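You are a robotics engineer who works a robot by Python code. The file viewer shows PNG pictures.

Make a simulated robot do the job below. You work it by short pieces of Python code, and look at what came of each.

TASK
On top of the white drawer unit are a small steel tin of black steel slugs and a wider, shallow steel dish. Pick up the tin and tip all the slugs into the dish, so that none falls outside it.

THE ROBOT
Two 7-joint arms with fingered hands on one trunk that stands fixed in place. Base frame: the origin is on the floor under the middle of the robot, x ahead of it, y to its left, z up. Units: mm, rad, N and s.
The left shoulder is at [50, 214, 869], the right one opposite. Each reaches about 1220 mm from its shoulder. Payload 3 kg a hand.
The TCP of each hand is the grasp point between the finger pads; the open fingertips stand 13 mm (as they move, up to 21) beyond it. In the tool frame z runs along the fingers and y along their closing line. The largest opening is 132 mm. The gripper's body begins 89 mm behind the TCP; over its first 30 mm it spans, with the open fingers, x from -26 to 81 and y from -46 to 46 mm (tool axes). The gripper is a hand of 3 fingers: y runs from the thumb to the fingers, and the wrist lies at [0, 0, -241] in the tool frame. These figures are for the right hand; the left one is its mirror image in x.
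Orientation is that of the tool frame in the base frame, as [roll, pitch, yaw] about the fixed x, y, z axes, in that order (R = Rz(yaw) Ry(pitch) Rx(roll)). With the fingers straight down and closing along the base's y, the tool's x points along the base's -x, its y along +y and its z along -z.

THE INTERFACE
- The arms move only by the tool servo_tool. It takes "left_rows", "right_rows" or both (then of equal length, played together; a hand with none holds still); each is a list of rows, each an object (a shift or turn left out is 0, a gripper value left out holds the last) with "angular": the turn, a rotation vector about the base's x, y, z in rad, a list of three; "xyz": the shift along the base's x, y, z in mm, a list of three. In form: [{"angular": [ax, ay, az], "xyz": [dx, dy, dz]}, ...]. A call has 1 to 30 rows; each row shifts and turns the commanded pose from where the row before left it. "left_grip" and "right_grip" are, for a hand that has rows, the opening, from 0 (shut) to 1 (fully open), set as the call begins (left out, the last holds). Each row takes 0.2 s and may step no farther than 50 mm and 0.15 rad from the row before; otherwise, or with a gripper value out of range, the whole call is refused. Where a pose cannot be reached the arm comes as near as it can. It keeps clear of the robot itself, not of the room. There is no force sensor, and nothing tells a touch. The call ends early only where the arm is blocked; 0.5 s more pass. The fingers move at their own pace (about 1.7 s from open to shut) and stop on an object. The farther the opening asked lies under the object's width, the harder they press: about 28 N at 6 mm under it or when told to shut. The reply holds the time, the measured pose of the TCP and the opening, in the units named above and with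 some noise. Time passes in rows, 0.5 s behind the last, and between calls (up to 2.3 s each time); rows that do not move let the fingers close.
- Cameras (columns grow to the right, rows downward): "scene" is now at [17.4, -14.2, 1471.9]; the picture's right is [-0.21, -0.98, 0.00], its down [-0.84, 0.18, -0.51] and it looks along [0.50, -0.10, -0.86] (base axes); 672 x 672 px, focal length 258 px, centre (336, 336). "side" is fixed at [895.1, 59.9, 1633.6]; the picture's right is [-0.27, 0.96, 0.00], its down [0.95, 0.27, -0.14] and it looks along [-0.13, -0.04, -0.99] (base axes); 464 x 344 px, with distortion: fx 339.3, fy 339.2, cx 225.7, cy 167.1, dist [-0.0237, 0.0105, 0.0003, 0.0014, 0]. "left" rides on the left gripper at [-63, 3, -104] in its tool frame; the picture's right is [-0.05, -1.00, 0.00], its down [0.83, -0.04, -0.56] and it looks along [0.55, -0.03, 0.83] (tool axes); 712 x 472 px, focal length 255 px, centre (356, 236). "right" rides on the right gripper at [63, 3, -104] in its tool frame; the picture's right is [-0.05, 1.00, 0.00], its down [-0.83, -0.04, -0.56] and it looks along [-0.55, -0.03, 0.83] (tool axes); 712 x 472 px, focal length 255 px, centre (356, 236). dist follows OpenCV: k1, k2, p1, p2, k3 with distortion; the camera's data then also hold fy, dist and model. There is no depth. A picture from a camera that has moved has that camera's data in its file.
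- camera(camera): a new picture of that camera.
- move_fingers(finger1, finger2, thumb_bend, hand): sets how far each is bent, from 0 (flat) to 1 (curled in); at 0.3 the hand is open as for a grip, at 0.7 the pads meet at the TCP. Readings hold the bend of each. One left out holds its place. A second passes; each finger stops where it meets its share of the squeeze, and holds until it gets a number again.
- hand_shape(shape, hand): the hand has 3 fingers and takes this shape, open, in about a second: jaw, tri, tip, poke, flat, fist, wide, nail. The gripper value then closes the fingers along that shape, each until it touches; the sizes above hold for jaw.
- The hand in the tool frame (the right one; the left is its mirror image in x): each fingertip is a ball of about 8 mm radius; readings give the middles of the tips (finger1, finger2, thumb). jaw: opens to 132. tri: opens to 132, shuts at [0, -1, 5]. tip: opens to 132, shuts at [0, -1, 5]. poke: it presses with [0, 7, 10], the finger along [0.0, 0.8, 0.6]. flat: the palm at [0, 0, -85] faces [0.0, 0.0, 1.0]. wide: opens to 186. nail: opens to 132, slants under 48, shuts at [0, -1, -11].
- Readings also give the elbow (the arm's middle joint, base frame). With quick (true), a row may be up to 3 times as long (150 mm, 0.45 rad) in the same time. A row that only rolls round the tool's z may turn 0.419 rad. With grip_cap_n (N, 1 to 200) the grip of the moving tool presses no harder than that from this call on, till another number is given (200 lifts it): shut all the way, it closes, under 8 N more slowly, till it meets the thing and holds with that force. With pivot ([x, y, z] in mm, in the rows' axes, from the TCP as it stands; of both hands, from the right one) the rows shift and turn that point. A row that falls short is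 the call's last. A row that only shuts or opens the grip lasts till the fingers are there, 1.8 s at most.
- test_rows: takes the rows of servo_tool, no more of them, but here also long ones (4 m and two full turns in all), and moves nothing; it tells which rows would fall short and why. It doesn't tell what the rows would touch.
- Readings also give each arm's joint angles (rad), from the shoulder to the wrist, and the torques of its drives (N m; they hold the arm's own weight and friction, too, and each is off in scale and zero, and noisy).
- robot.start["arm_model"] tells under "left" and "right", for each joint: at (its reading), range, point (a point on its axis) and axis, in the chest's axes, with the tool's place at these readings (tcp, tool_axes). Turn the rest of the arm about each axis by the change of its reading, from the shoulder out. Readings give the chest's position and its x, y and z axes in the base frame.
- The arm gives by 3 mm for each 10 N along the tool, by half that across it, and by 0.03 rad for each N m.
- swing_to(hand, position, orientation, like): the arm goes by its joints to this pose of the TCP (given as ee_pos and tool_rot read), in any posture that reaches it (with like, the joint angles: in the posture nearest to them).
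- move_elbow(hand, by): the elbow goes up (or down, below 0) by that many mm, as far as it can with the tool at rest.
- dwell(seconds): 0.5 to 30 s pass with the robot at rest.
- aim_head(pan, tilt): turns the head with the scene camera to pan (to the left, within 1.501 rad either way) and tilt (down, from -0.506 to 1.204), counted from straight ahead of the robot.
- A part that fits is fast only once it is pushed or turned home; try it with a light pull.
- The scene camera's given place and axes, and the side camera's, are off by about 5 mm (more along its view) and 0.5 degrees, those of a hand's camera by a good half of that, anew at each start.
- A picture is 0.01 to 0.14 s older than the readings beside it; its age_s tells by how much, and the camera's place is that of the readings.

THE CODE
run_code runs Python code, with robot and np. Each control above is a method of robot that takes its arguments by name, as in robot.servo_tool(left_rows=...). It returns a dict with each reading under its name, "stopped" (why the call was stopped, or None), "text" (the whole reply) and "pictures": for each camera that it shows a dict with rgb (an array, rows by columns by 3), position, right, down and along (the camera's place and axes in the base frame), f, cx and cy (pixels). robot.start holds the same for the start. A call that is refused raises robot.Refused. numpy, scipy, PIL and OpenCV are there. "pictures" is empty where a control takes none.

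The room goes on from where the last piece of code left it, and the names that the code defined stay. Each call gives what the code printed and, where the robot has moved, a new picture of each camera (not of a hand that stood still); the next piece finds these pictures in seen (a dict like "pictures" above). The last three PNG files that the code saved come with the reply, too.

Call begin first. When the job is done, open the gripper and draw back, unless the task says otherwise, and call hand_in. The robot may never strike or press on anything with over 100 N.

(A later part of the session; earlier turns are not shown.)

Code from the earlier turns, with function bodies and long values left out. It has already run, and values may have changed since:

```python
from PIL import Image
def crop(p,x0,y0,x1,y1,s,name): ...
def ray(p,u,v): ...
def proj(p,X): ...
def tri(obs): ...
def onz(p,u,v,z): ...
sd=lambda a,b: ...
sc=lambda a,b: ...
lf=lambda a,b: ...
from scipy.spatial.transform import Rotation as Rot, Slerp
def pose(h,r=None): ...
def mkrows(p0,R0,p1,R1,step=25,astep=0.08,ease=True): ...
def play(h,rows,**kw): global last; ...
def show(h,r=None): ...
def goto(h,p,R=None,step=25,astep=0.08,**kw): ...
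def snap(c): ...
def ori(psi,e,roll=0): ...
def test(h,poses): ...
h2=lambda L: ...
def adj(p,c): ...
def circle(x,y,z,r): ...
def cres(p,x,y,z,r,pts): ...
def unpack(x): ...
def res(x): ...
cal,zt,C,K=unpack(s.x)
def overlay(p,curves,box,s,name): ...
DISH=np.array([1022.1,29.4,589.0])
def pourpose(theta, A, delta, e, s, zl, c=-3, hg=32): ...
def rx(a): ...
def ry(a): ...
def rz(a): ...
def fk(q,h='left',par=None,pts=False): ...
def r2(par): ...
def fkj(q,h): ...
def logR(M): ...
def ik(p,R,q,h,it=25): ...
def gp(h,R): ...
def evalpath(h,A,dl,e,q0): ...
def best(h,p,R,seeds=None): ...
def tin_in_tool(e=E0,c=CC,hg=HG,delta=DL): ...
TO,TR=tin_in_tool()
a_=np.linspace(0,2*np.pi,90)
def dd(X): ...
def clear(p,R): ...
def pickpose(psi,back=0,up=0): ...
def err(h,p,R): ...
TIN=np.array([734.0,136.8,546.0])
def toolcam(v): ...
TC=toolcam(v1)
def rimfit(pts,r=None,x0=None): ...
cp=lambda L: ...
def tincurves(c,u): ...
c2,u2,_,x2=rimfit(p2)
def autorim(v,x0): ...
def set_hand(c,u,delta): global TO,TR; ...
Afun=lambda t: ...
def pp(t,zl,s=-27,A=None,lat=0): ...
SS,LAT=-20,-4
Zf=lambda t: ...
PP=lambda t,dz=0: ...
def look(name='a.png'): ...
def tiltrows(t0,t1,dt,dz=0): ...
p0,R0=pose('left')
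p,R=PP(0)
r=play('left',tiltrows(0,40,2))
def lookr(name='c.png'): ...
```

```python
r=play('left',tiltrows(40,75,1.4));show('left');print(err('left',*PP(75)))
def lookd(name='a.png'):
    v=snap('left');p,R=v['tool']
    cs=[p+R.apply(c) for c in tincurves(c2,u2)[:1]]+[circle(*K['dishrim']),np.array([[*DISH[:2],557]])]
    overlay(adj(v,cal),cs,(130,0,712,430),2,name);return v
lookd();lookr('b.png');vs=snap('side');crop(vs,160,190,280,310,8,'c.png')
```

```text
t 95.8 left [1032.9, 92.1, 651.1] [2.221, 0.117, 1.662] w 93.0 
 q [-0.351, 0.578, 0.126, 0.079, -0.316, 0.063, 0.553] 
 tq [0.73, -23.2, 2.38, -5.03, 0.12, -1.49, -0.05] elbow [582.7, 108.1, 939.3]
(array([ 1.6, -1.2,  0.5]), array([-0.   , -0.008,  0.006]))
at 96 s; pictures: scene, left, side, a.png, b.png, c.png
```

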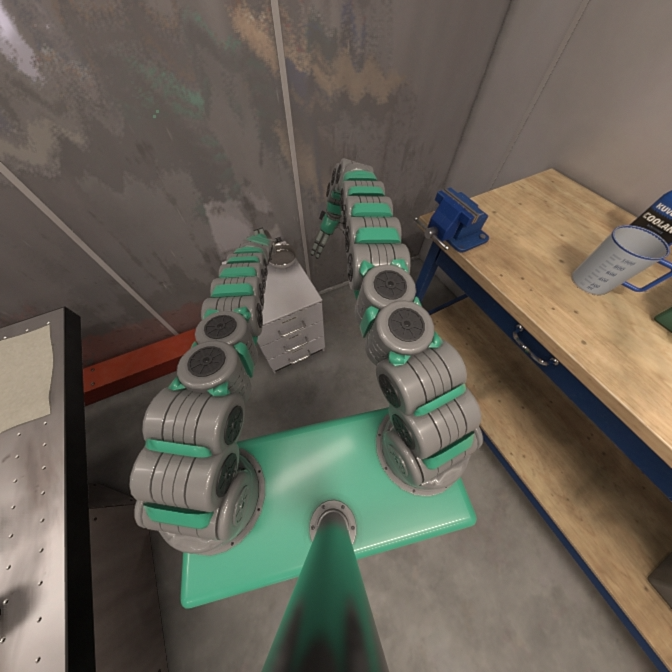

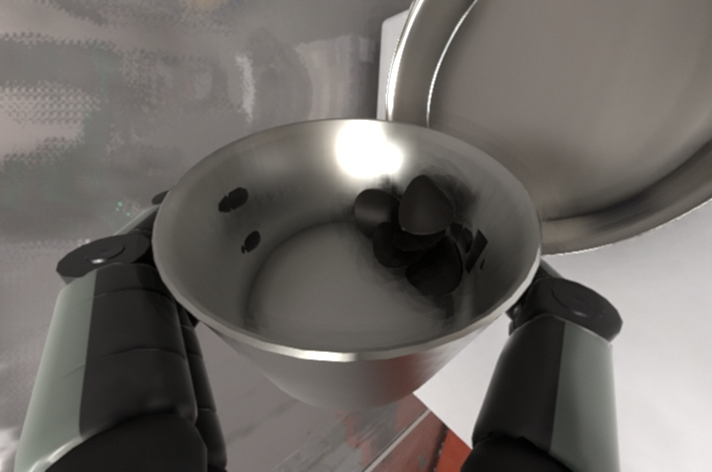

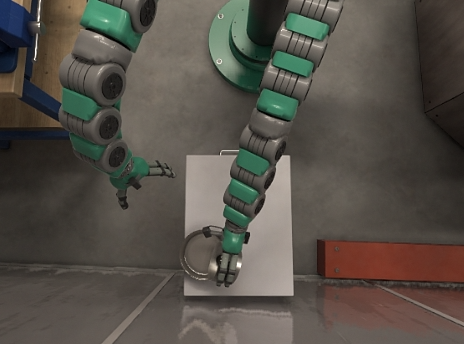

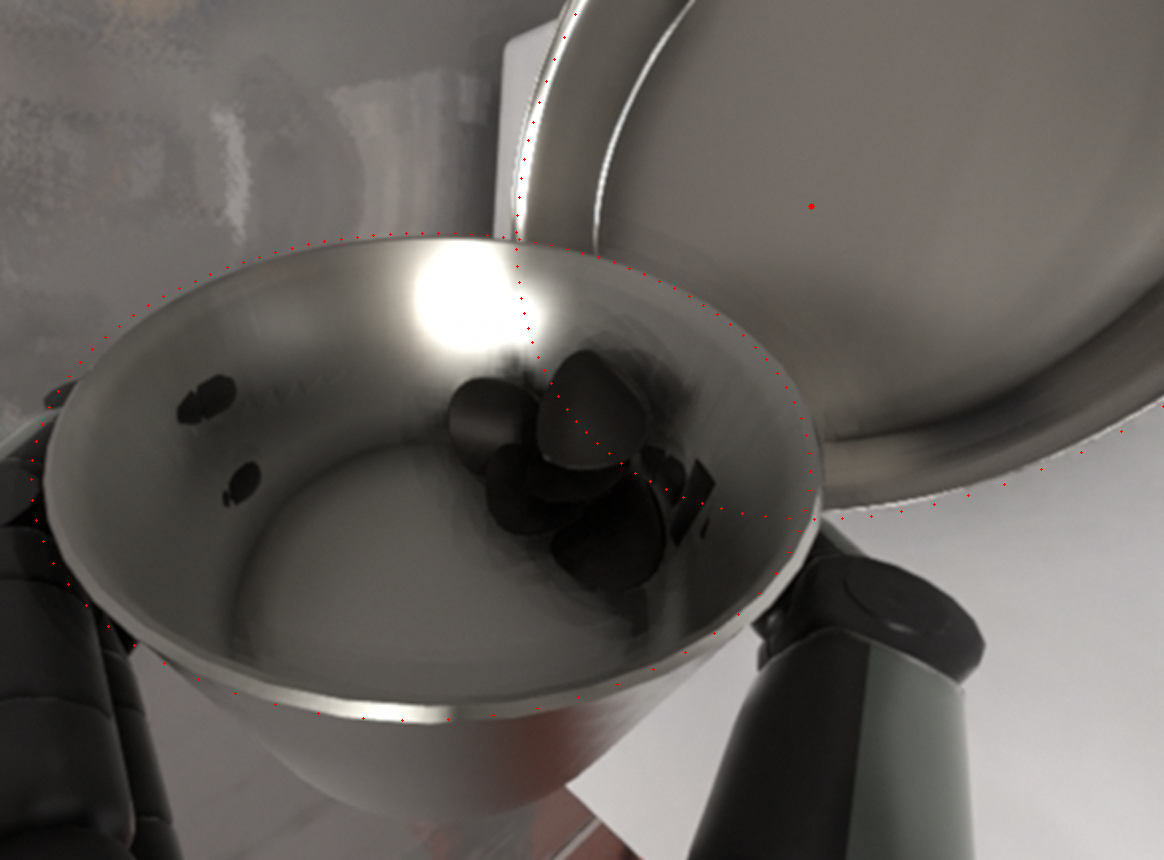

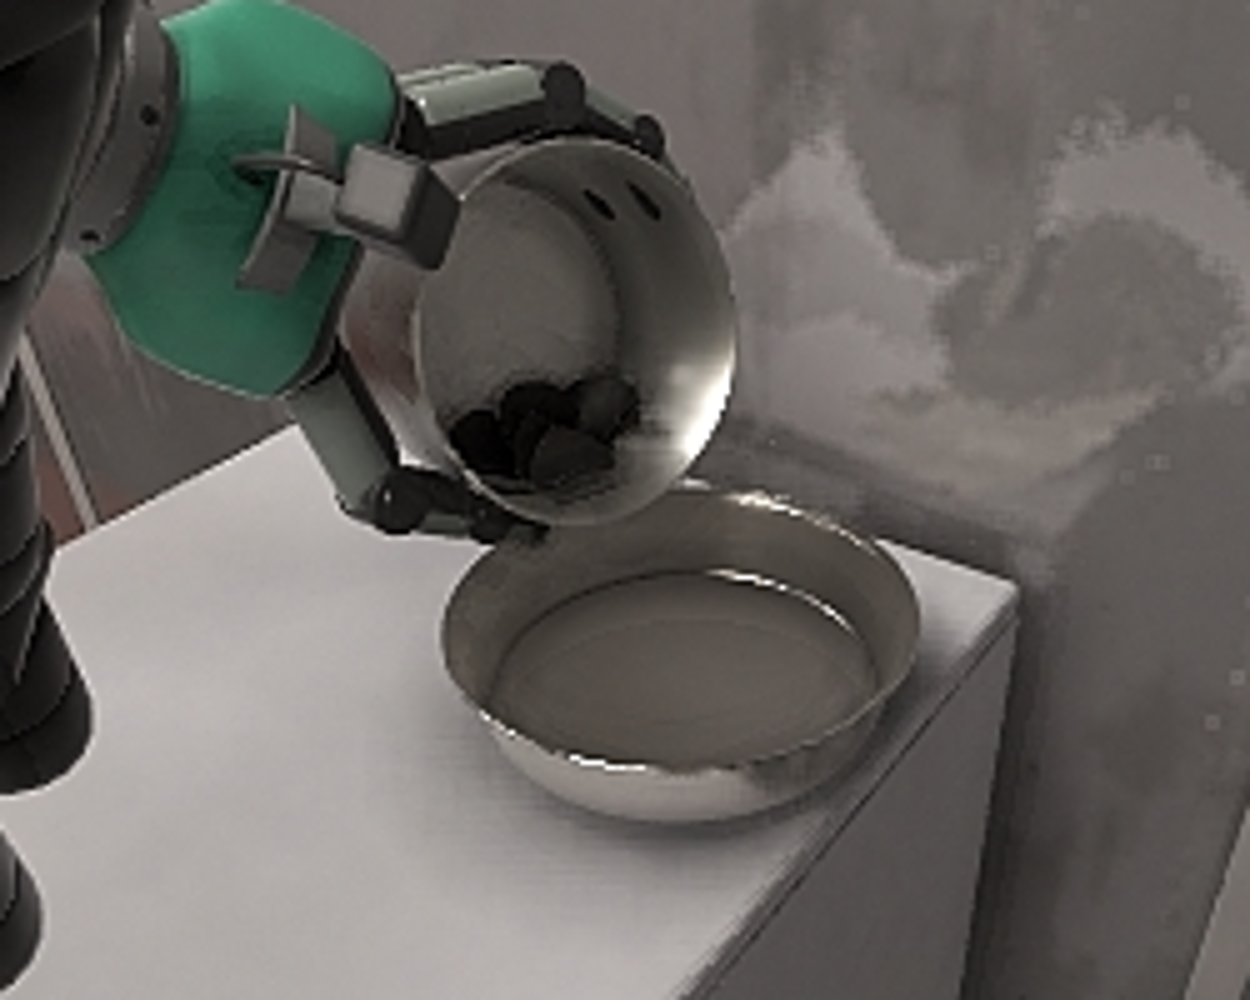

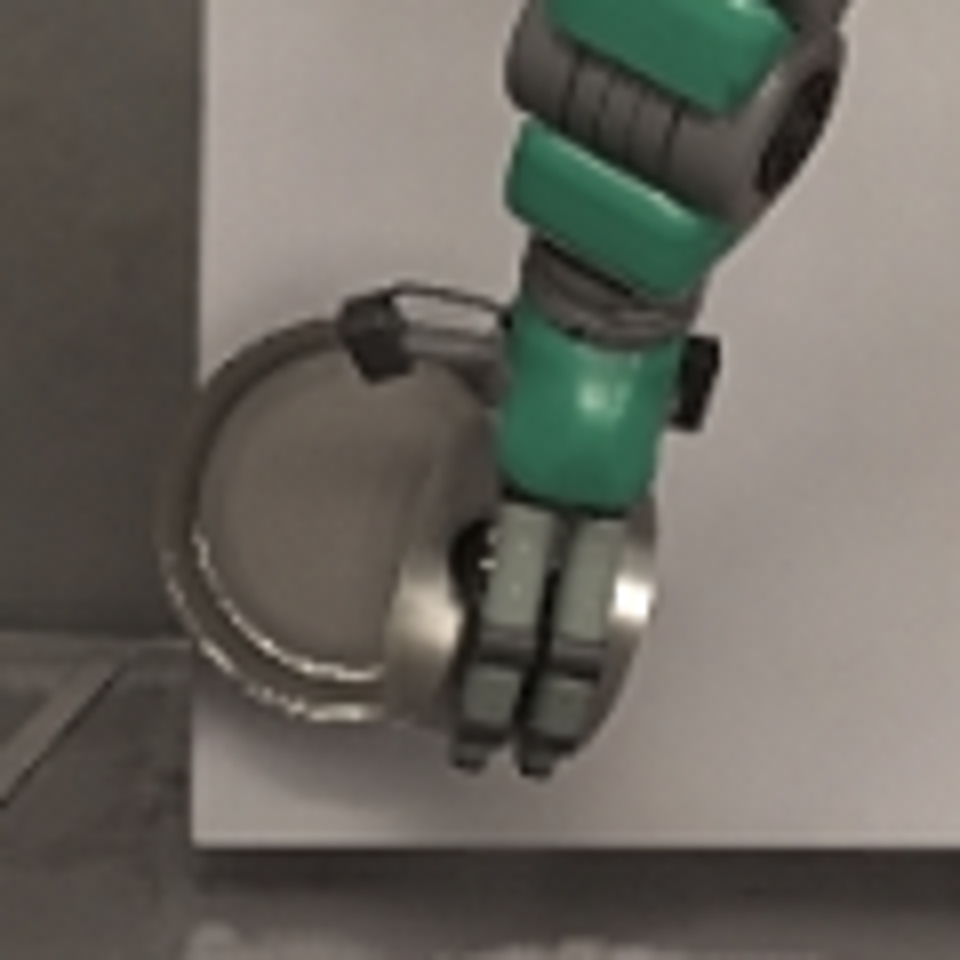

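```python
r=play('left',tiltrows(75,98,0.85));show('left');print(err('left',*PP(98)))
lookd();lookr('b.png');vs=snap('side');crop(vs,160,190,280,310,8,'c.png')
```

```text
t 101.9 left [1042.6, 72.5, 649.7] [2.169, -0.276, 1.407] w 93.0 
 q [-0.41, 0.609, 0.141, 0.045, -0.532, 0.063, 0.34] 
 tq [1.06, -23.29, 4.56, -4.8, -0.03, -1.56, -0.09] elbow [579.3, 86.5, 914.9]
(array([ 0.2, -0.8, -0.8]), array([-0.006, -0.002,  0.004]))
at 103 s; pictures: scene, left, side, a.png, b.png, c.png
```

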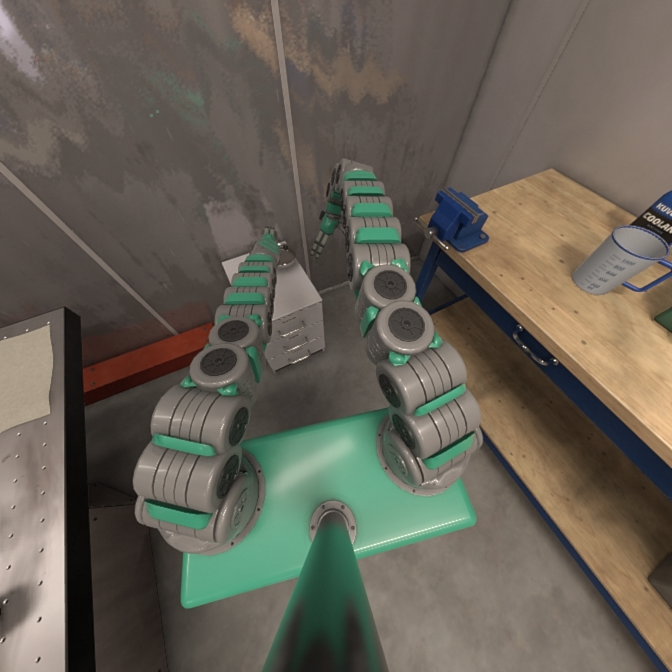

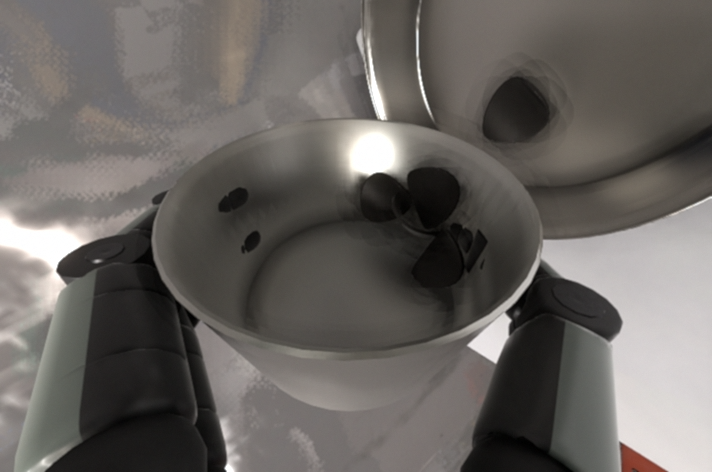

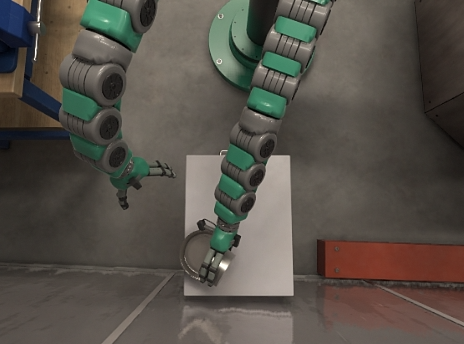

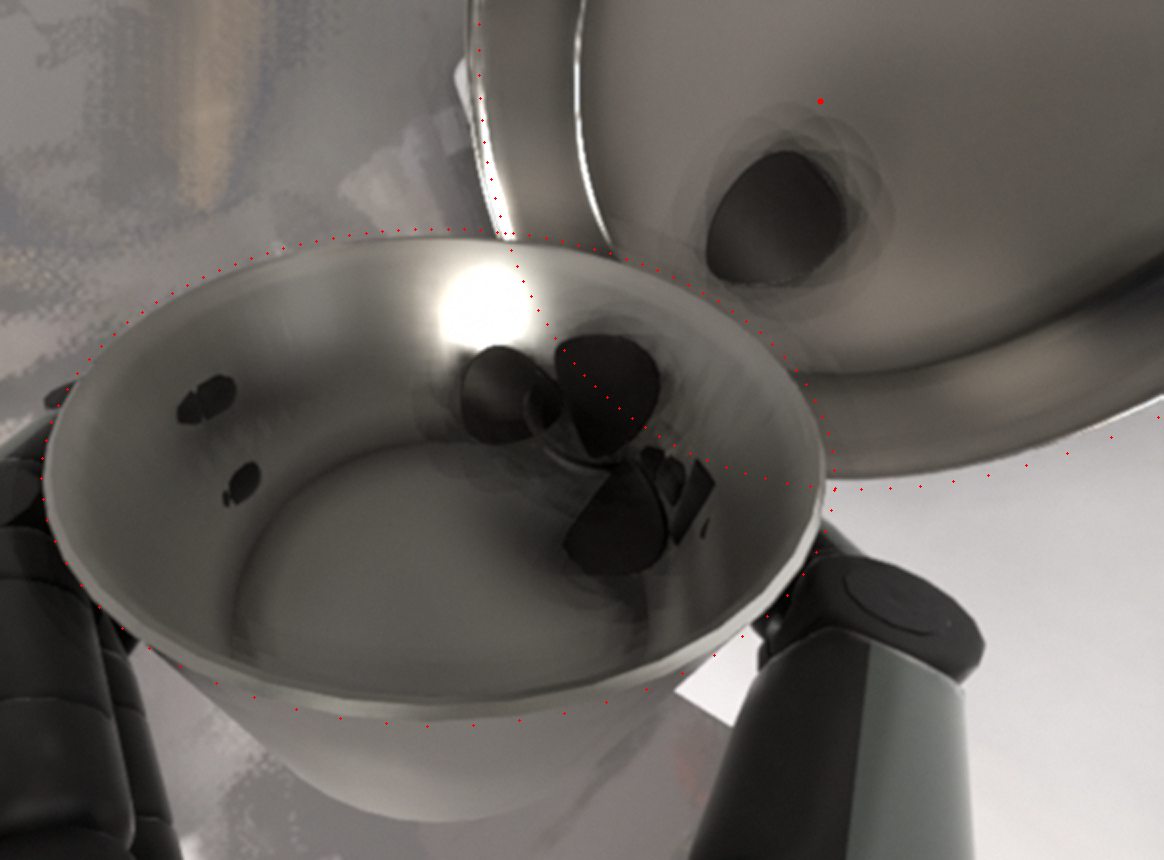

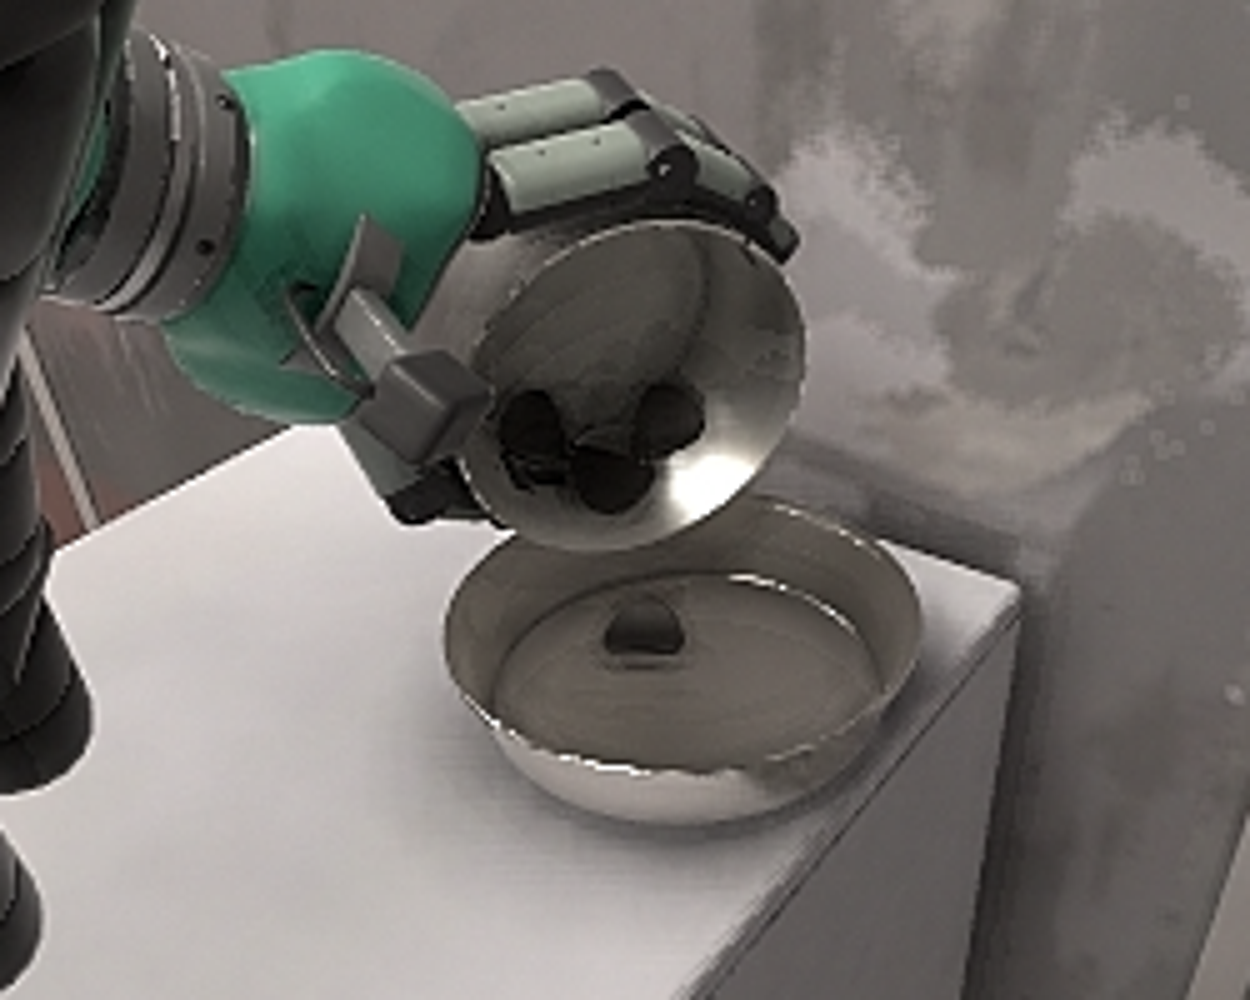

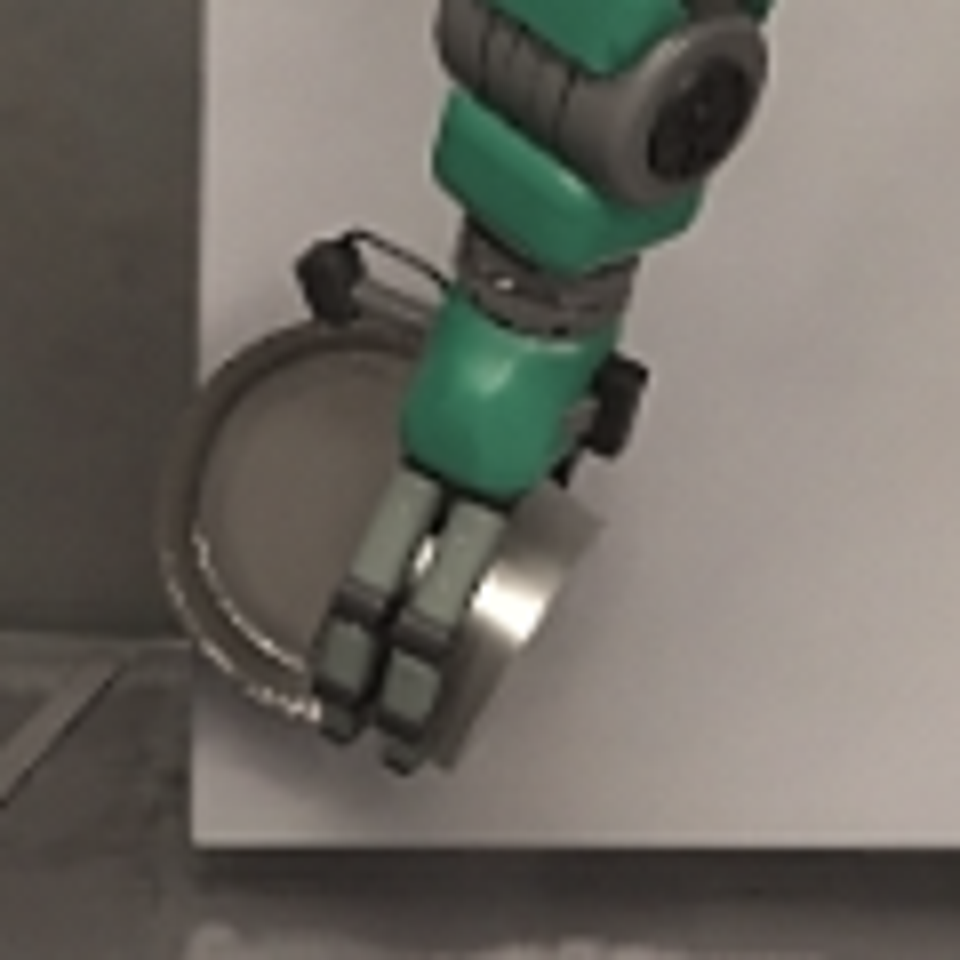

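```python
print(test('left',[PP(t) for t in range(100,136,5)]))
r=play('left',tiltrows(98,115,0.62));show('left');print(err('left',*PP(115)))
lookd();lookr('b.png');
```

```text
every row is in reach
left fingertips at the last pose, as now bent (base frame): [[1039.0, -17.0, 659.0], [1046.0, -4.0, 677.0], [1039.0, 81.0, 610.0]]
t 108.5 left [1044.5, 53.4, 646.2] [2.124, -0.568, 1.207] w 93.0 
 q [-0.518, 0.639, 0.206, 0.033, -0.679, 0.009, 0.194] 
 tq [1.64, -22.97, 5.49, -1.36, 0.15, -1.78, -0.12] elbow [562.5, 80.2, 881.2]
(array([ 0.7, -1.5, -0.2]), array([-0.006,  0.003,  0.002]))
at 109 s; pictures: scene, left, side, a.png, b.png
```

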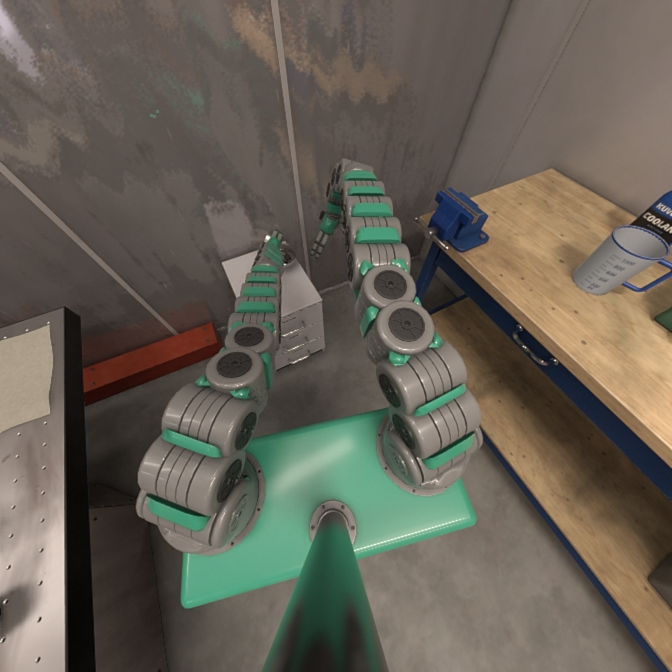

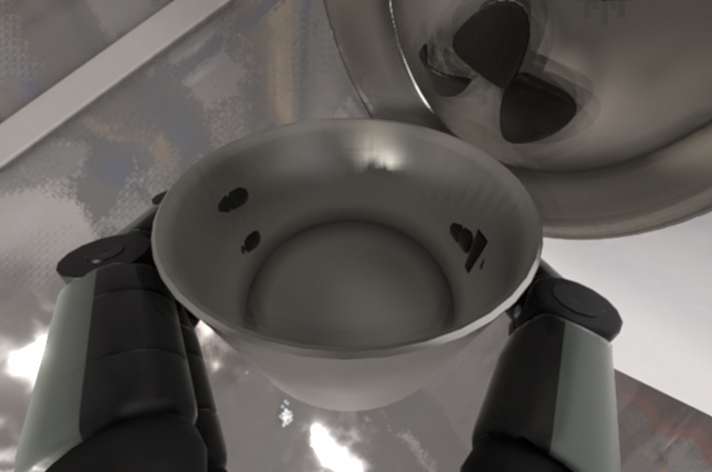

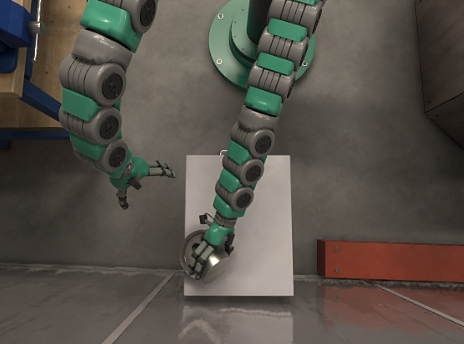

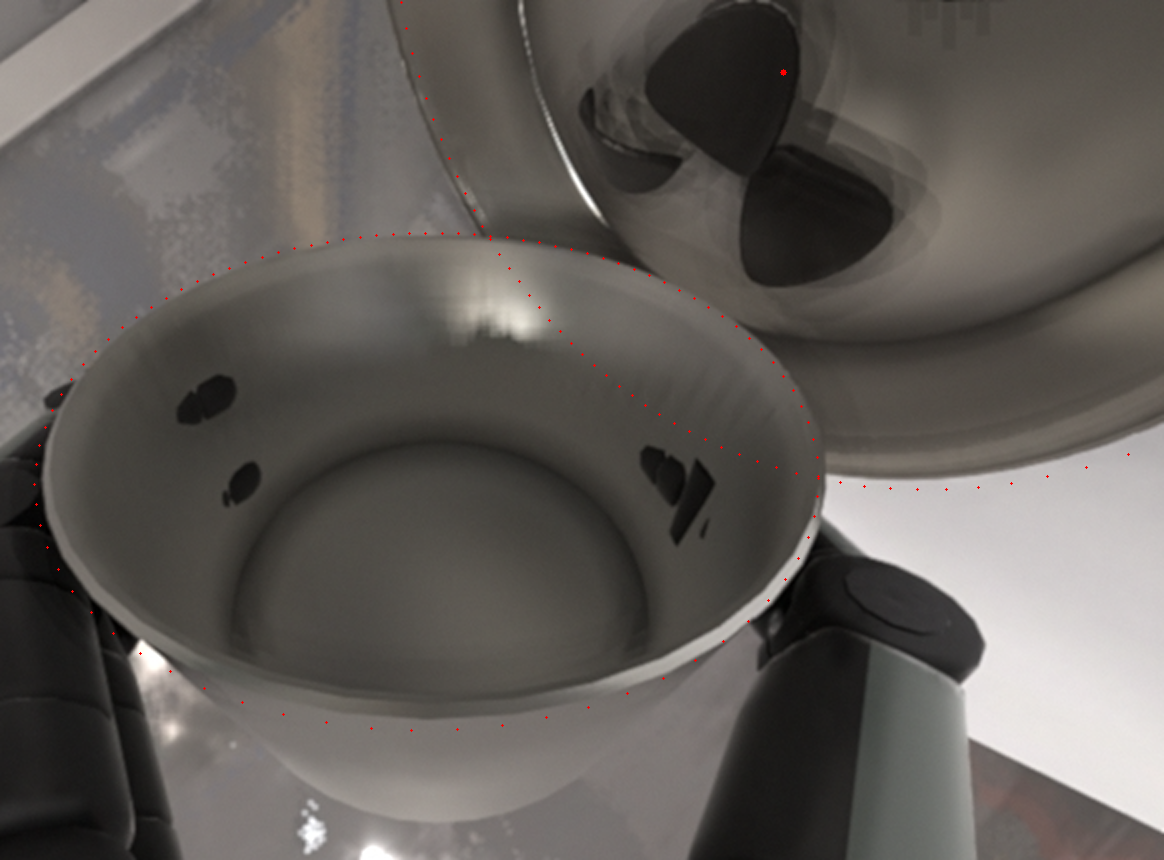

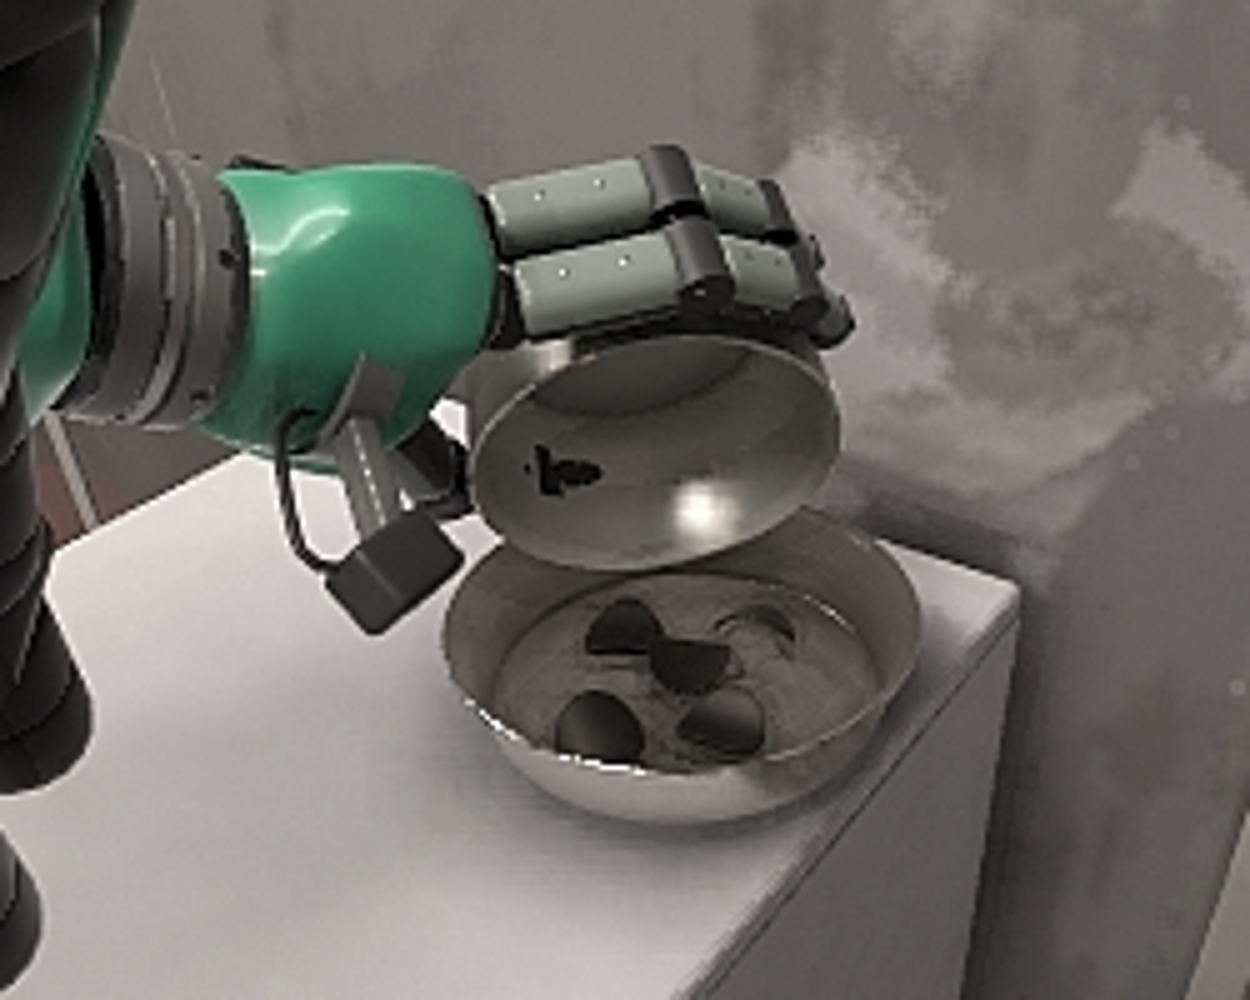

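```python
r=play('left',[{'xyz':[0,0,z]} for z in(2,4,6,6,4,3)])
r=play('left',tiltrows(115,60,3,25));print(err('left',*PP(60,25)))
r=play('left',tiltrows(60,0,3,25));show('left');print(err('left',*PP(0,25)))
def placepose(psi,up):
    Rt=Rot.from_euler('z',psi+36,degrees=True);R=Rt*TR.inv()
    return TIN+[0,0,up]-R.apply(TO),R
print(placepose(-20,0)[0],test('left',[placepose(-20,70),placepose(-20,0)]))
p,R=placepose(-20,70);goto('left',p,R,step=16,astep=0.04)
look('a.png');lookr('b.png');vs=snap('side');crop(vs,160,190,280,310,8,'c.png')
```

```text
(array([ 1.2, -1.5, -1.7]), array([-0.002, -0.002,  0.002]))
t 119.0 left [1003.7, 87.5, 667.1] [2.985, 1.376, 2.778] w 92.9 
 q [0.225, 0.571, -0.22, 0.201, 0.026, -0.246, 1.464] 
 tq [1.45, -20.3, 0.65, -4.48, 0.01, -1.62, -0.08] elbow [565.8, 190.0, 906.7]
(array([ 1.9, -1.7,  0.4]), array([-0.005, -0.003,  0.006]))
[746.833 127.597 571.657] every row is in reach
left fingertips at the last pose, as now bent (base frame): [[771.0, 175.0, 584.0], [767.0, 177.0, 560.0], [730.0, 75.0, 568.0]]
t 123.1 left [746.7, 128.5, 640.8] [2.963, 1.371, 2.606] w 92.9 
 q [0.265, 0.464, -0.318, 0.51, -0.01, -0.565, 1.639] 
 tq [1.74, -16.08, 2.78, 0.16, 0.37, -1.63, -0.15] elbow [490.2, 193.9, 945.0]
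at 123 s; pictures: scene, left, side, a.png, b.png, c.png
```

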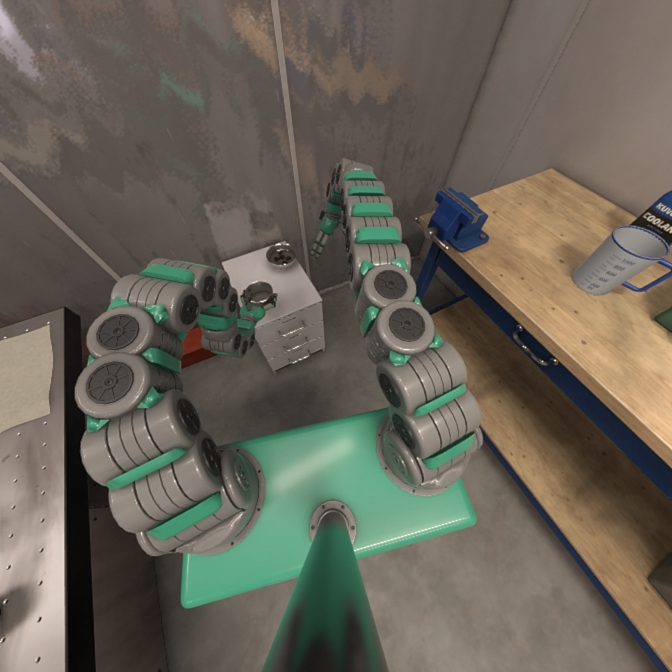

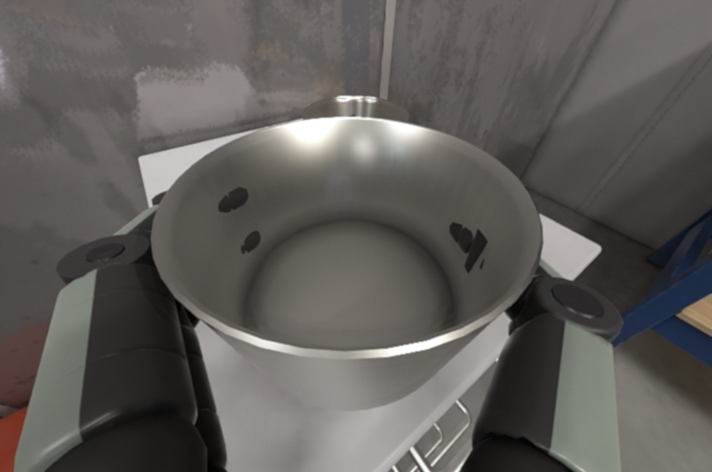

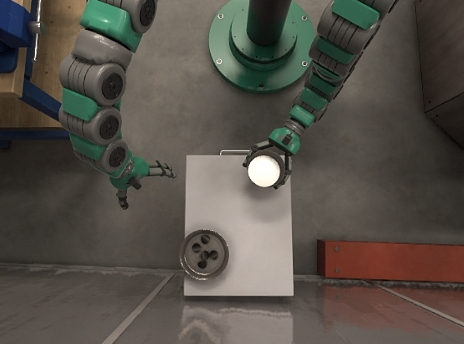

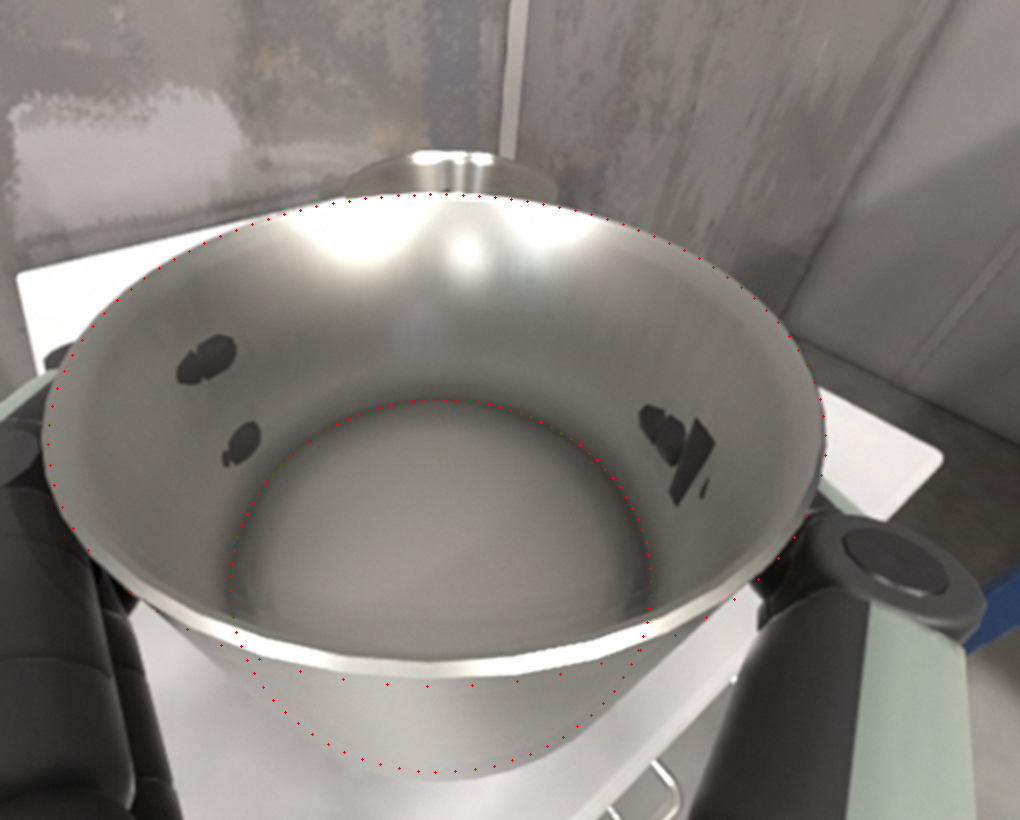

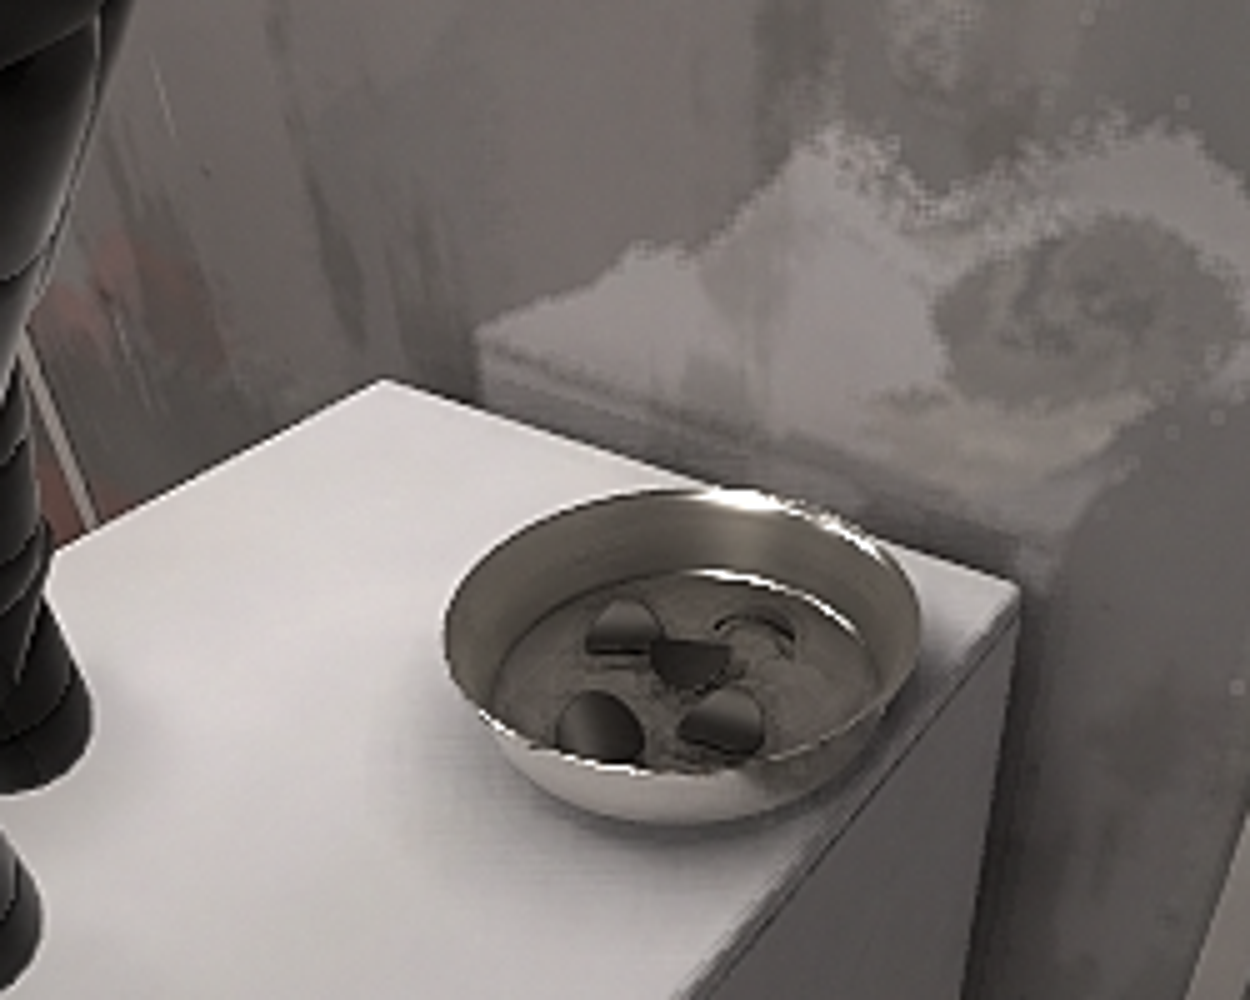

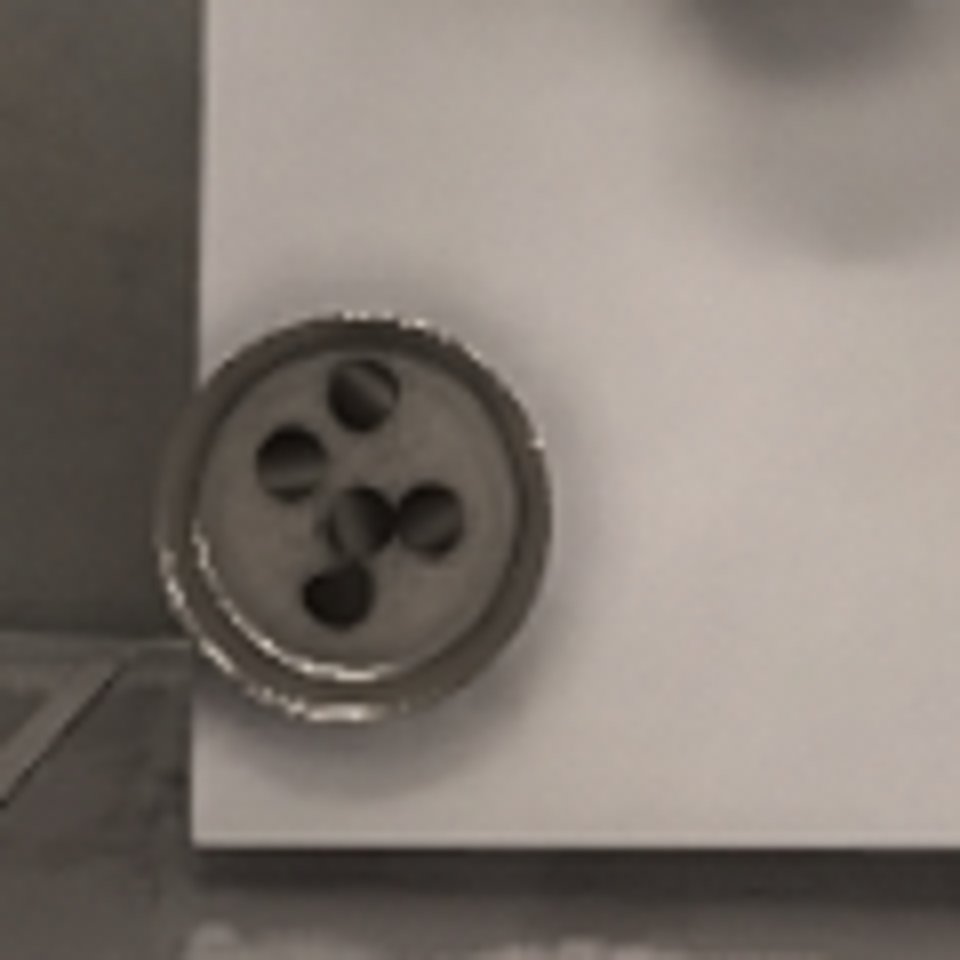

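```python
TIN=np.array([738.0,137.0,546.0])
p,R=placepose(-20,15);goto('left',p,R,step=9)
p,R=placepose(-20,4);goto('left',p,R,step=3);print(err('left',p,R))
for i in range(3):
    r=play('left',[{'xyz':[0,0,-0.7]}]*2);print(r['left_ee_pos'],r['left_joint torques'])
look('a.png')
vr=snap('right');Image.fromarray(vr['rgb'][100:330,480:712][::-1,::-1]).resize((928,920),Image.BICUBIC).save('b.png')
```

```text
t 125.2 left [751.0, 126.8, 586.8] [2.958, 1.371, 2.605] w 92.9 
 q [0.37, 0.518, -0.328, 0.459, -0.066, -0.545, 1.525] 
 tq [1.68, -14.97, 1.66, -1.32, 0.14, -1.62, -0.13] elbow [490.3, 223.4, 891.8]
t 126.7 left [750.9, 128.1, 577.1] [2.962, 1.371, 2.609] w 92.9 
 q [0.393, 0.531, -0.326, 0.45, -0.087, -0.539, 1.501] 
 tq [1.78, -15.0, 1.81, -0.85, 0.07, -1.65, -0.09] elbow [491.5, 233.9, 884.2]
(array([0.1, 0.3, 1.4]), array([ 0.001,  0.   , -0.001]))
[751.0, 128.7, 574.3] [1.93, -15.35, 1.48, -0.86, 0.01, -1.73, -0.15]
[751.0, 128.8, 572.1] [1.6, -10.99, 1.71, 3.46, 0.1, 1.3, -0.14]
[751.1, 128.8, 571.9] [1.62, -4.57, 2.3, 7.61, 0.32, 5.3, -0.09]
at 129 s; pictures: scene, left, side, a.png, b.png
```

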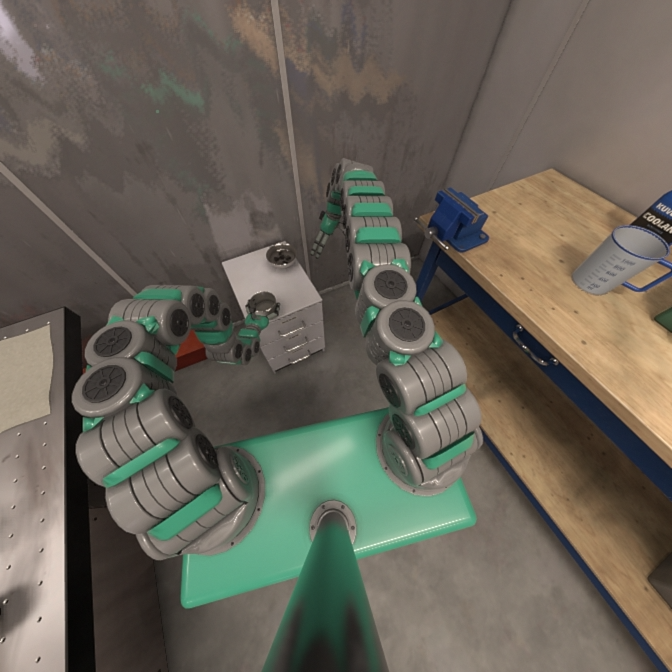

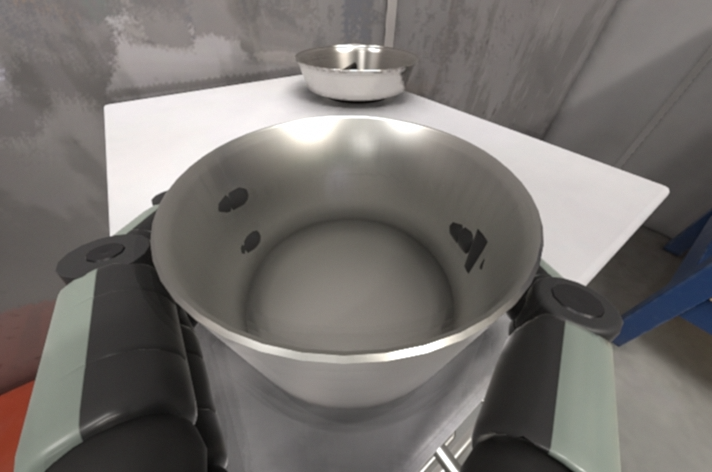

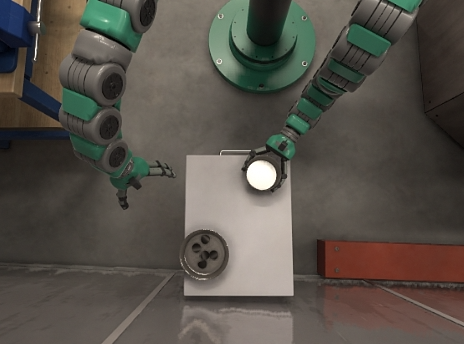

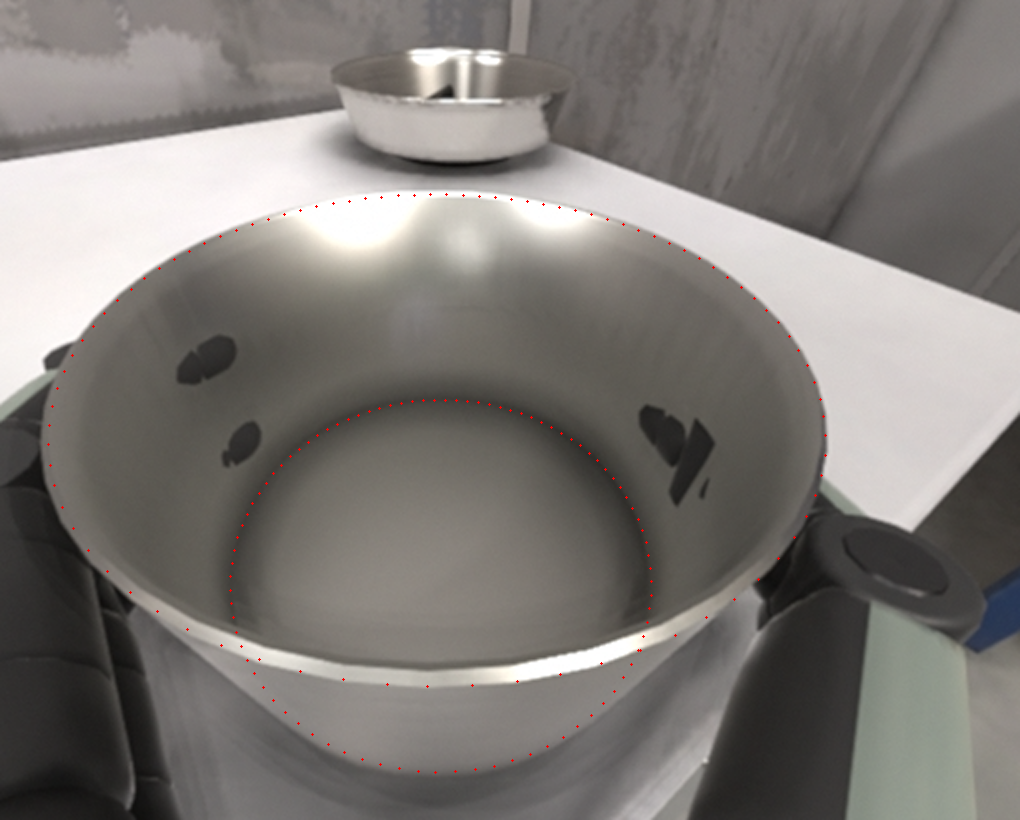

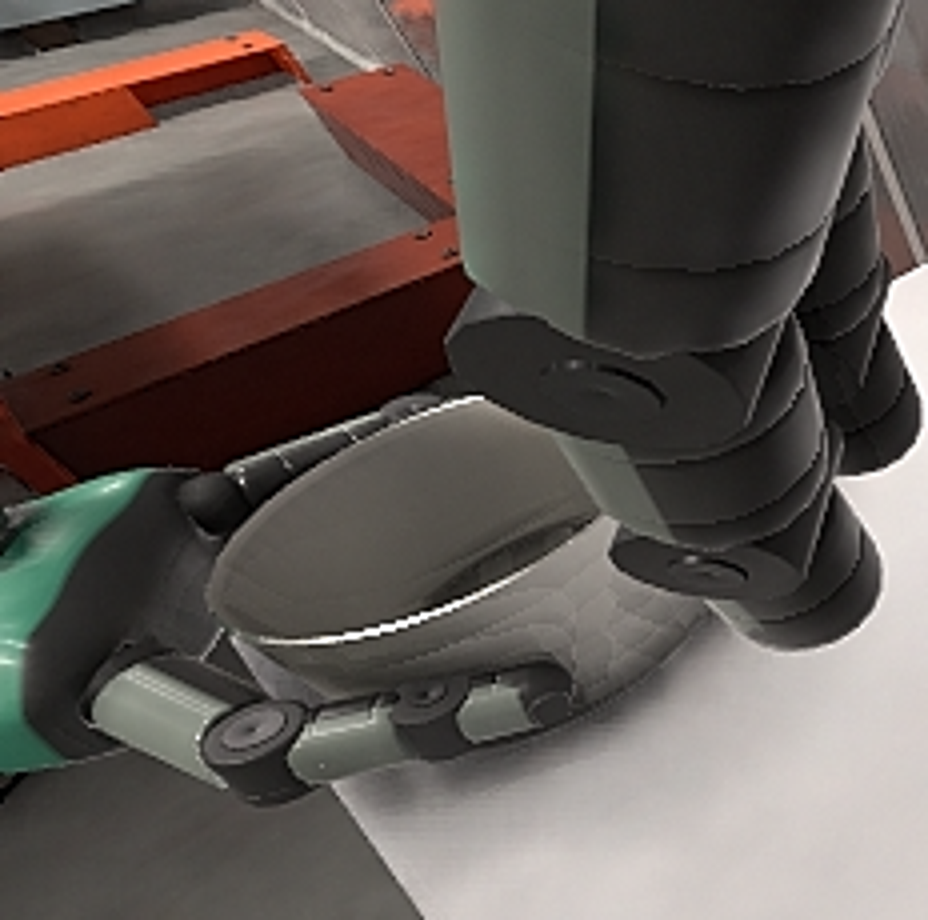

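```python
r=play('left',[{'xyz':[0,0,0.8]}]*2);print(r['left_ee_pos'],r['left_joint torques'])
r=play('left',[{}]*3,left_grip=0.82);show('left')
r=play('left',[{}]*4,left_grip=1.0);show('left')
vs=snap('side');crop(vs,220,100,340,220,8,'c.png')
```

```text
[750.8, 128.8, 572.2] [0.98, -12.75, 1.65, 0.5, 0.16, -0.5, -0.07]
t 131.1 left [751.0, 128.8, 572.0] [2.96, 1.372, 2.609] w 108.0 
 q [0.398, 0.534, -0.325, 0.447, -0.094, -0.538, 1.492] 
 tq [1.39, -13.99, 1.51, 0.47, 0.13, -1.02, -0.15] elbow [490.4, 234.5, 880.5]
t 132.5 left [751.0, 128.8, 572.0] [2.96, 1.372, 2.609] w 132.1 
 q [0.398, 0.534, -0.325, 0.447, -0.094, -0.538, 1.492] 
 tq [1.23, -13.67, 1.9, 0.43, 0.19, -0.93, -0.08] elbow [490.4, 234.5, 880.5]
at 133 s; pictures: scene, left, side, c.png
```

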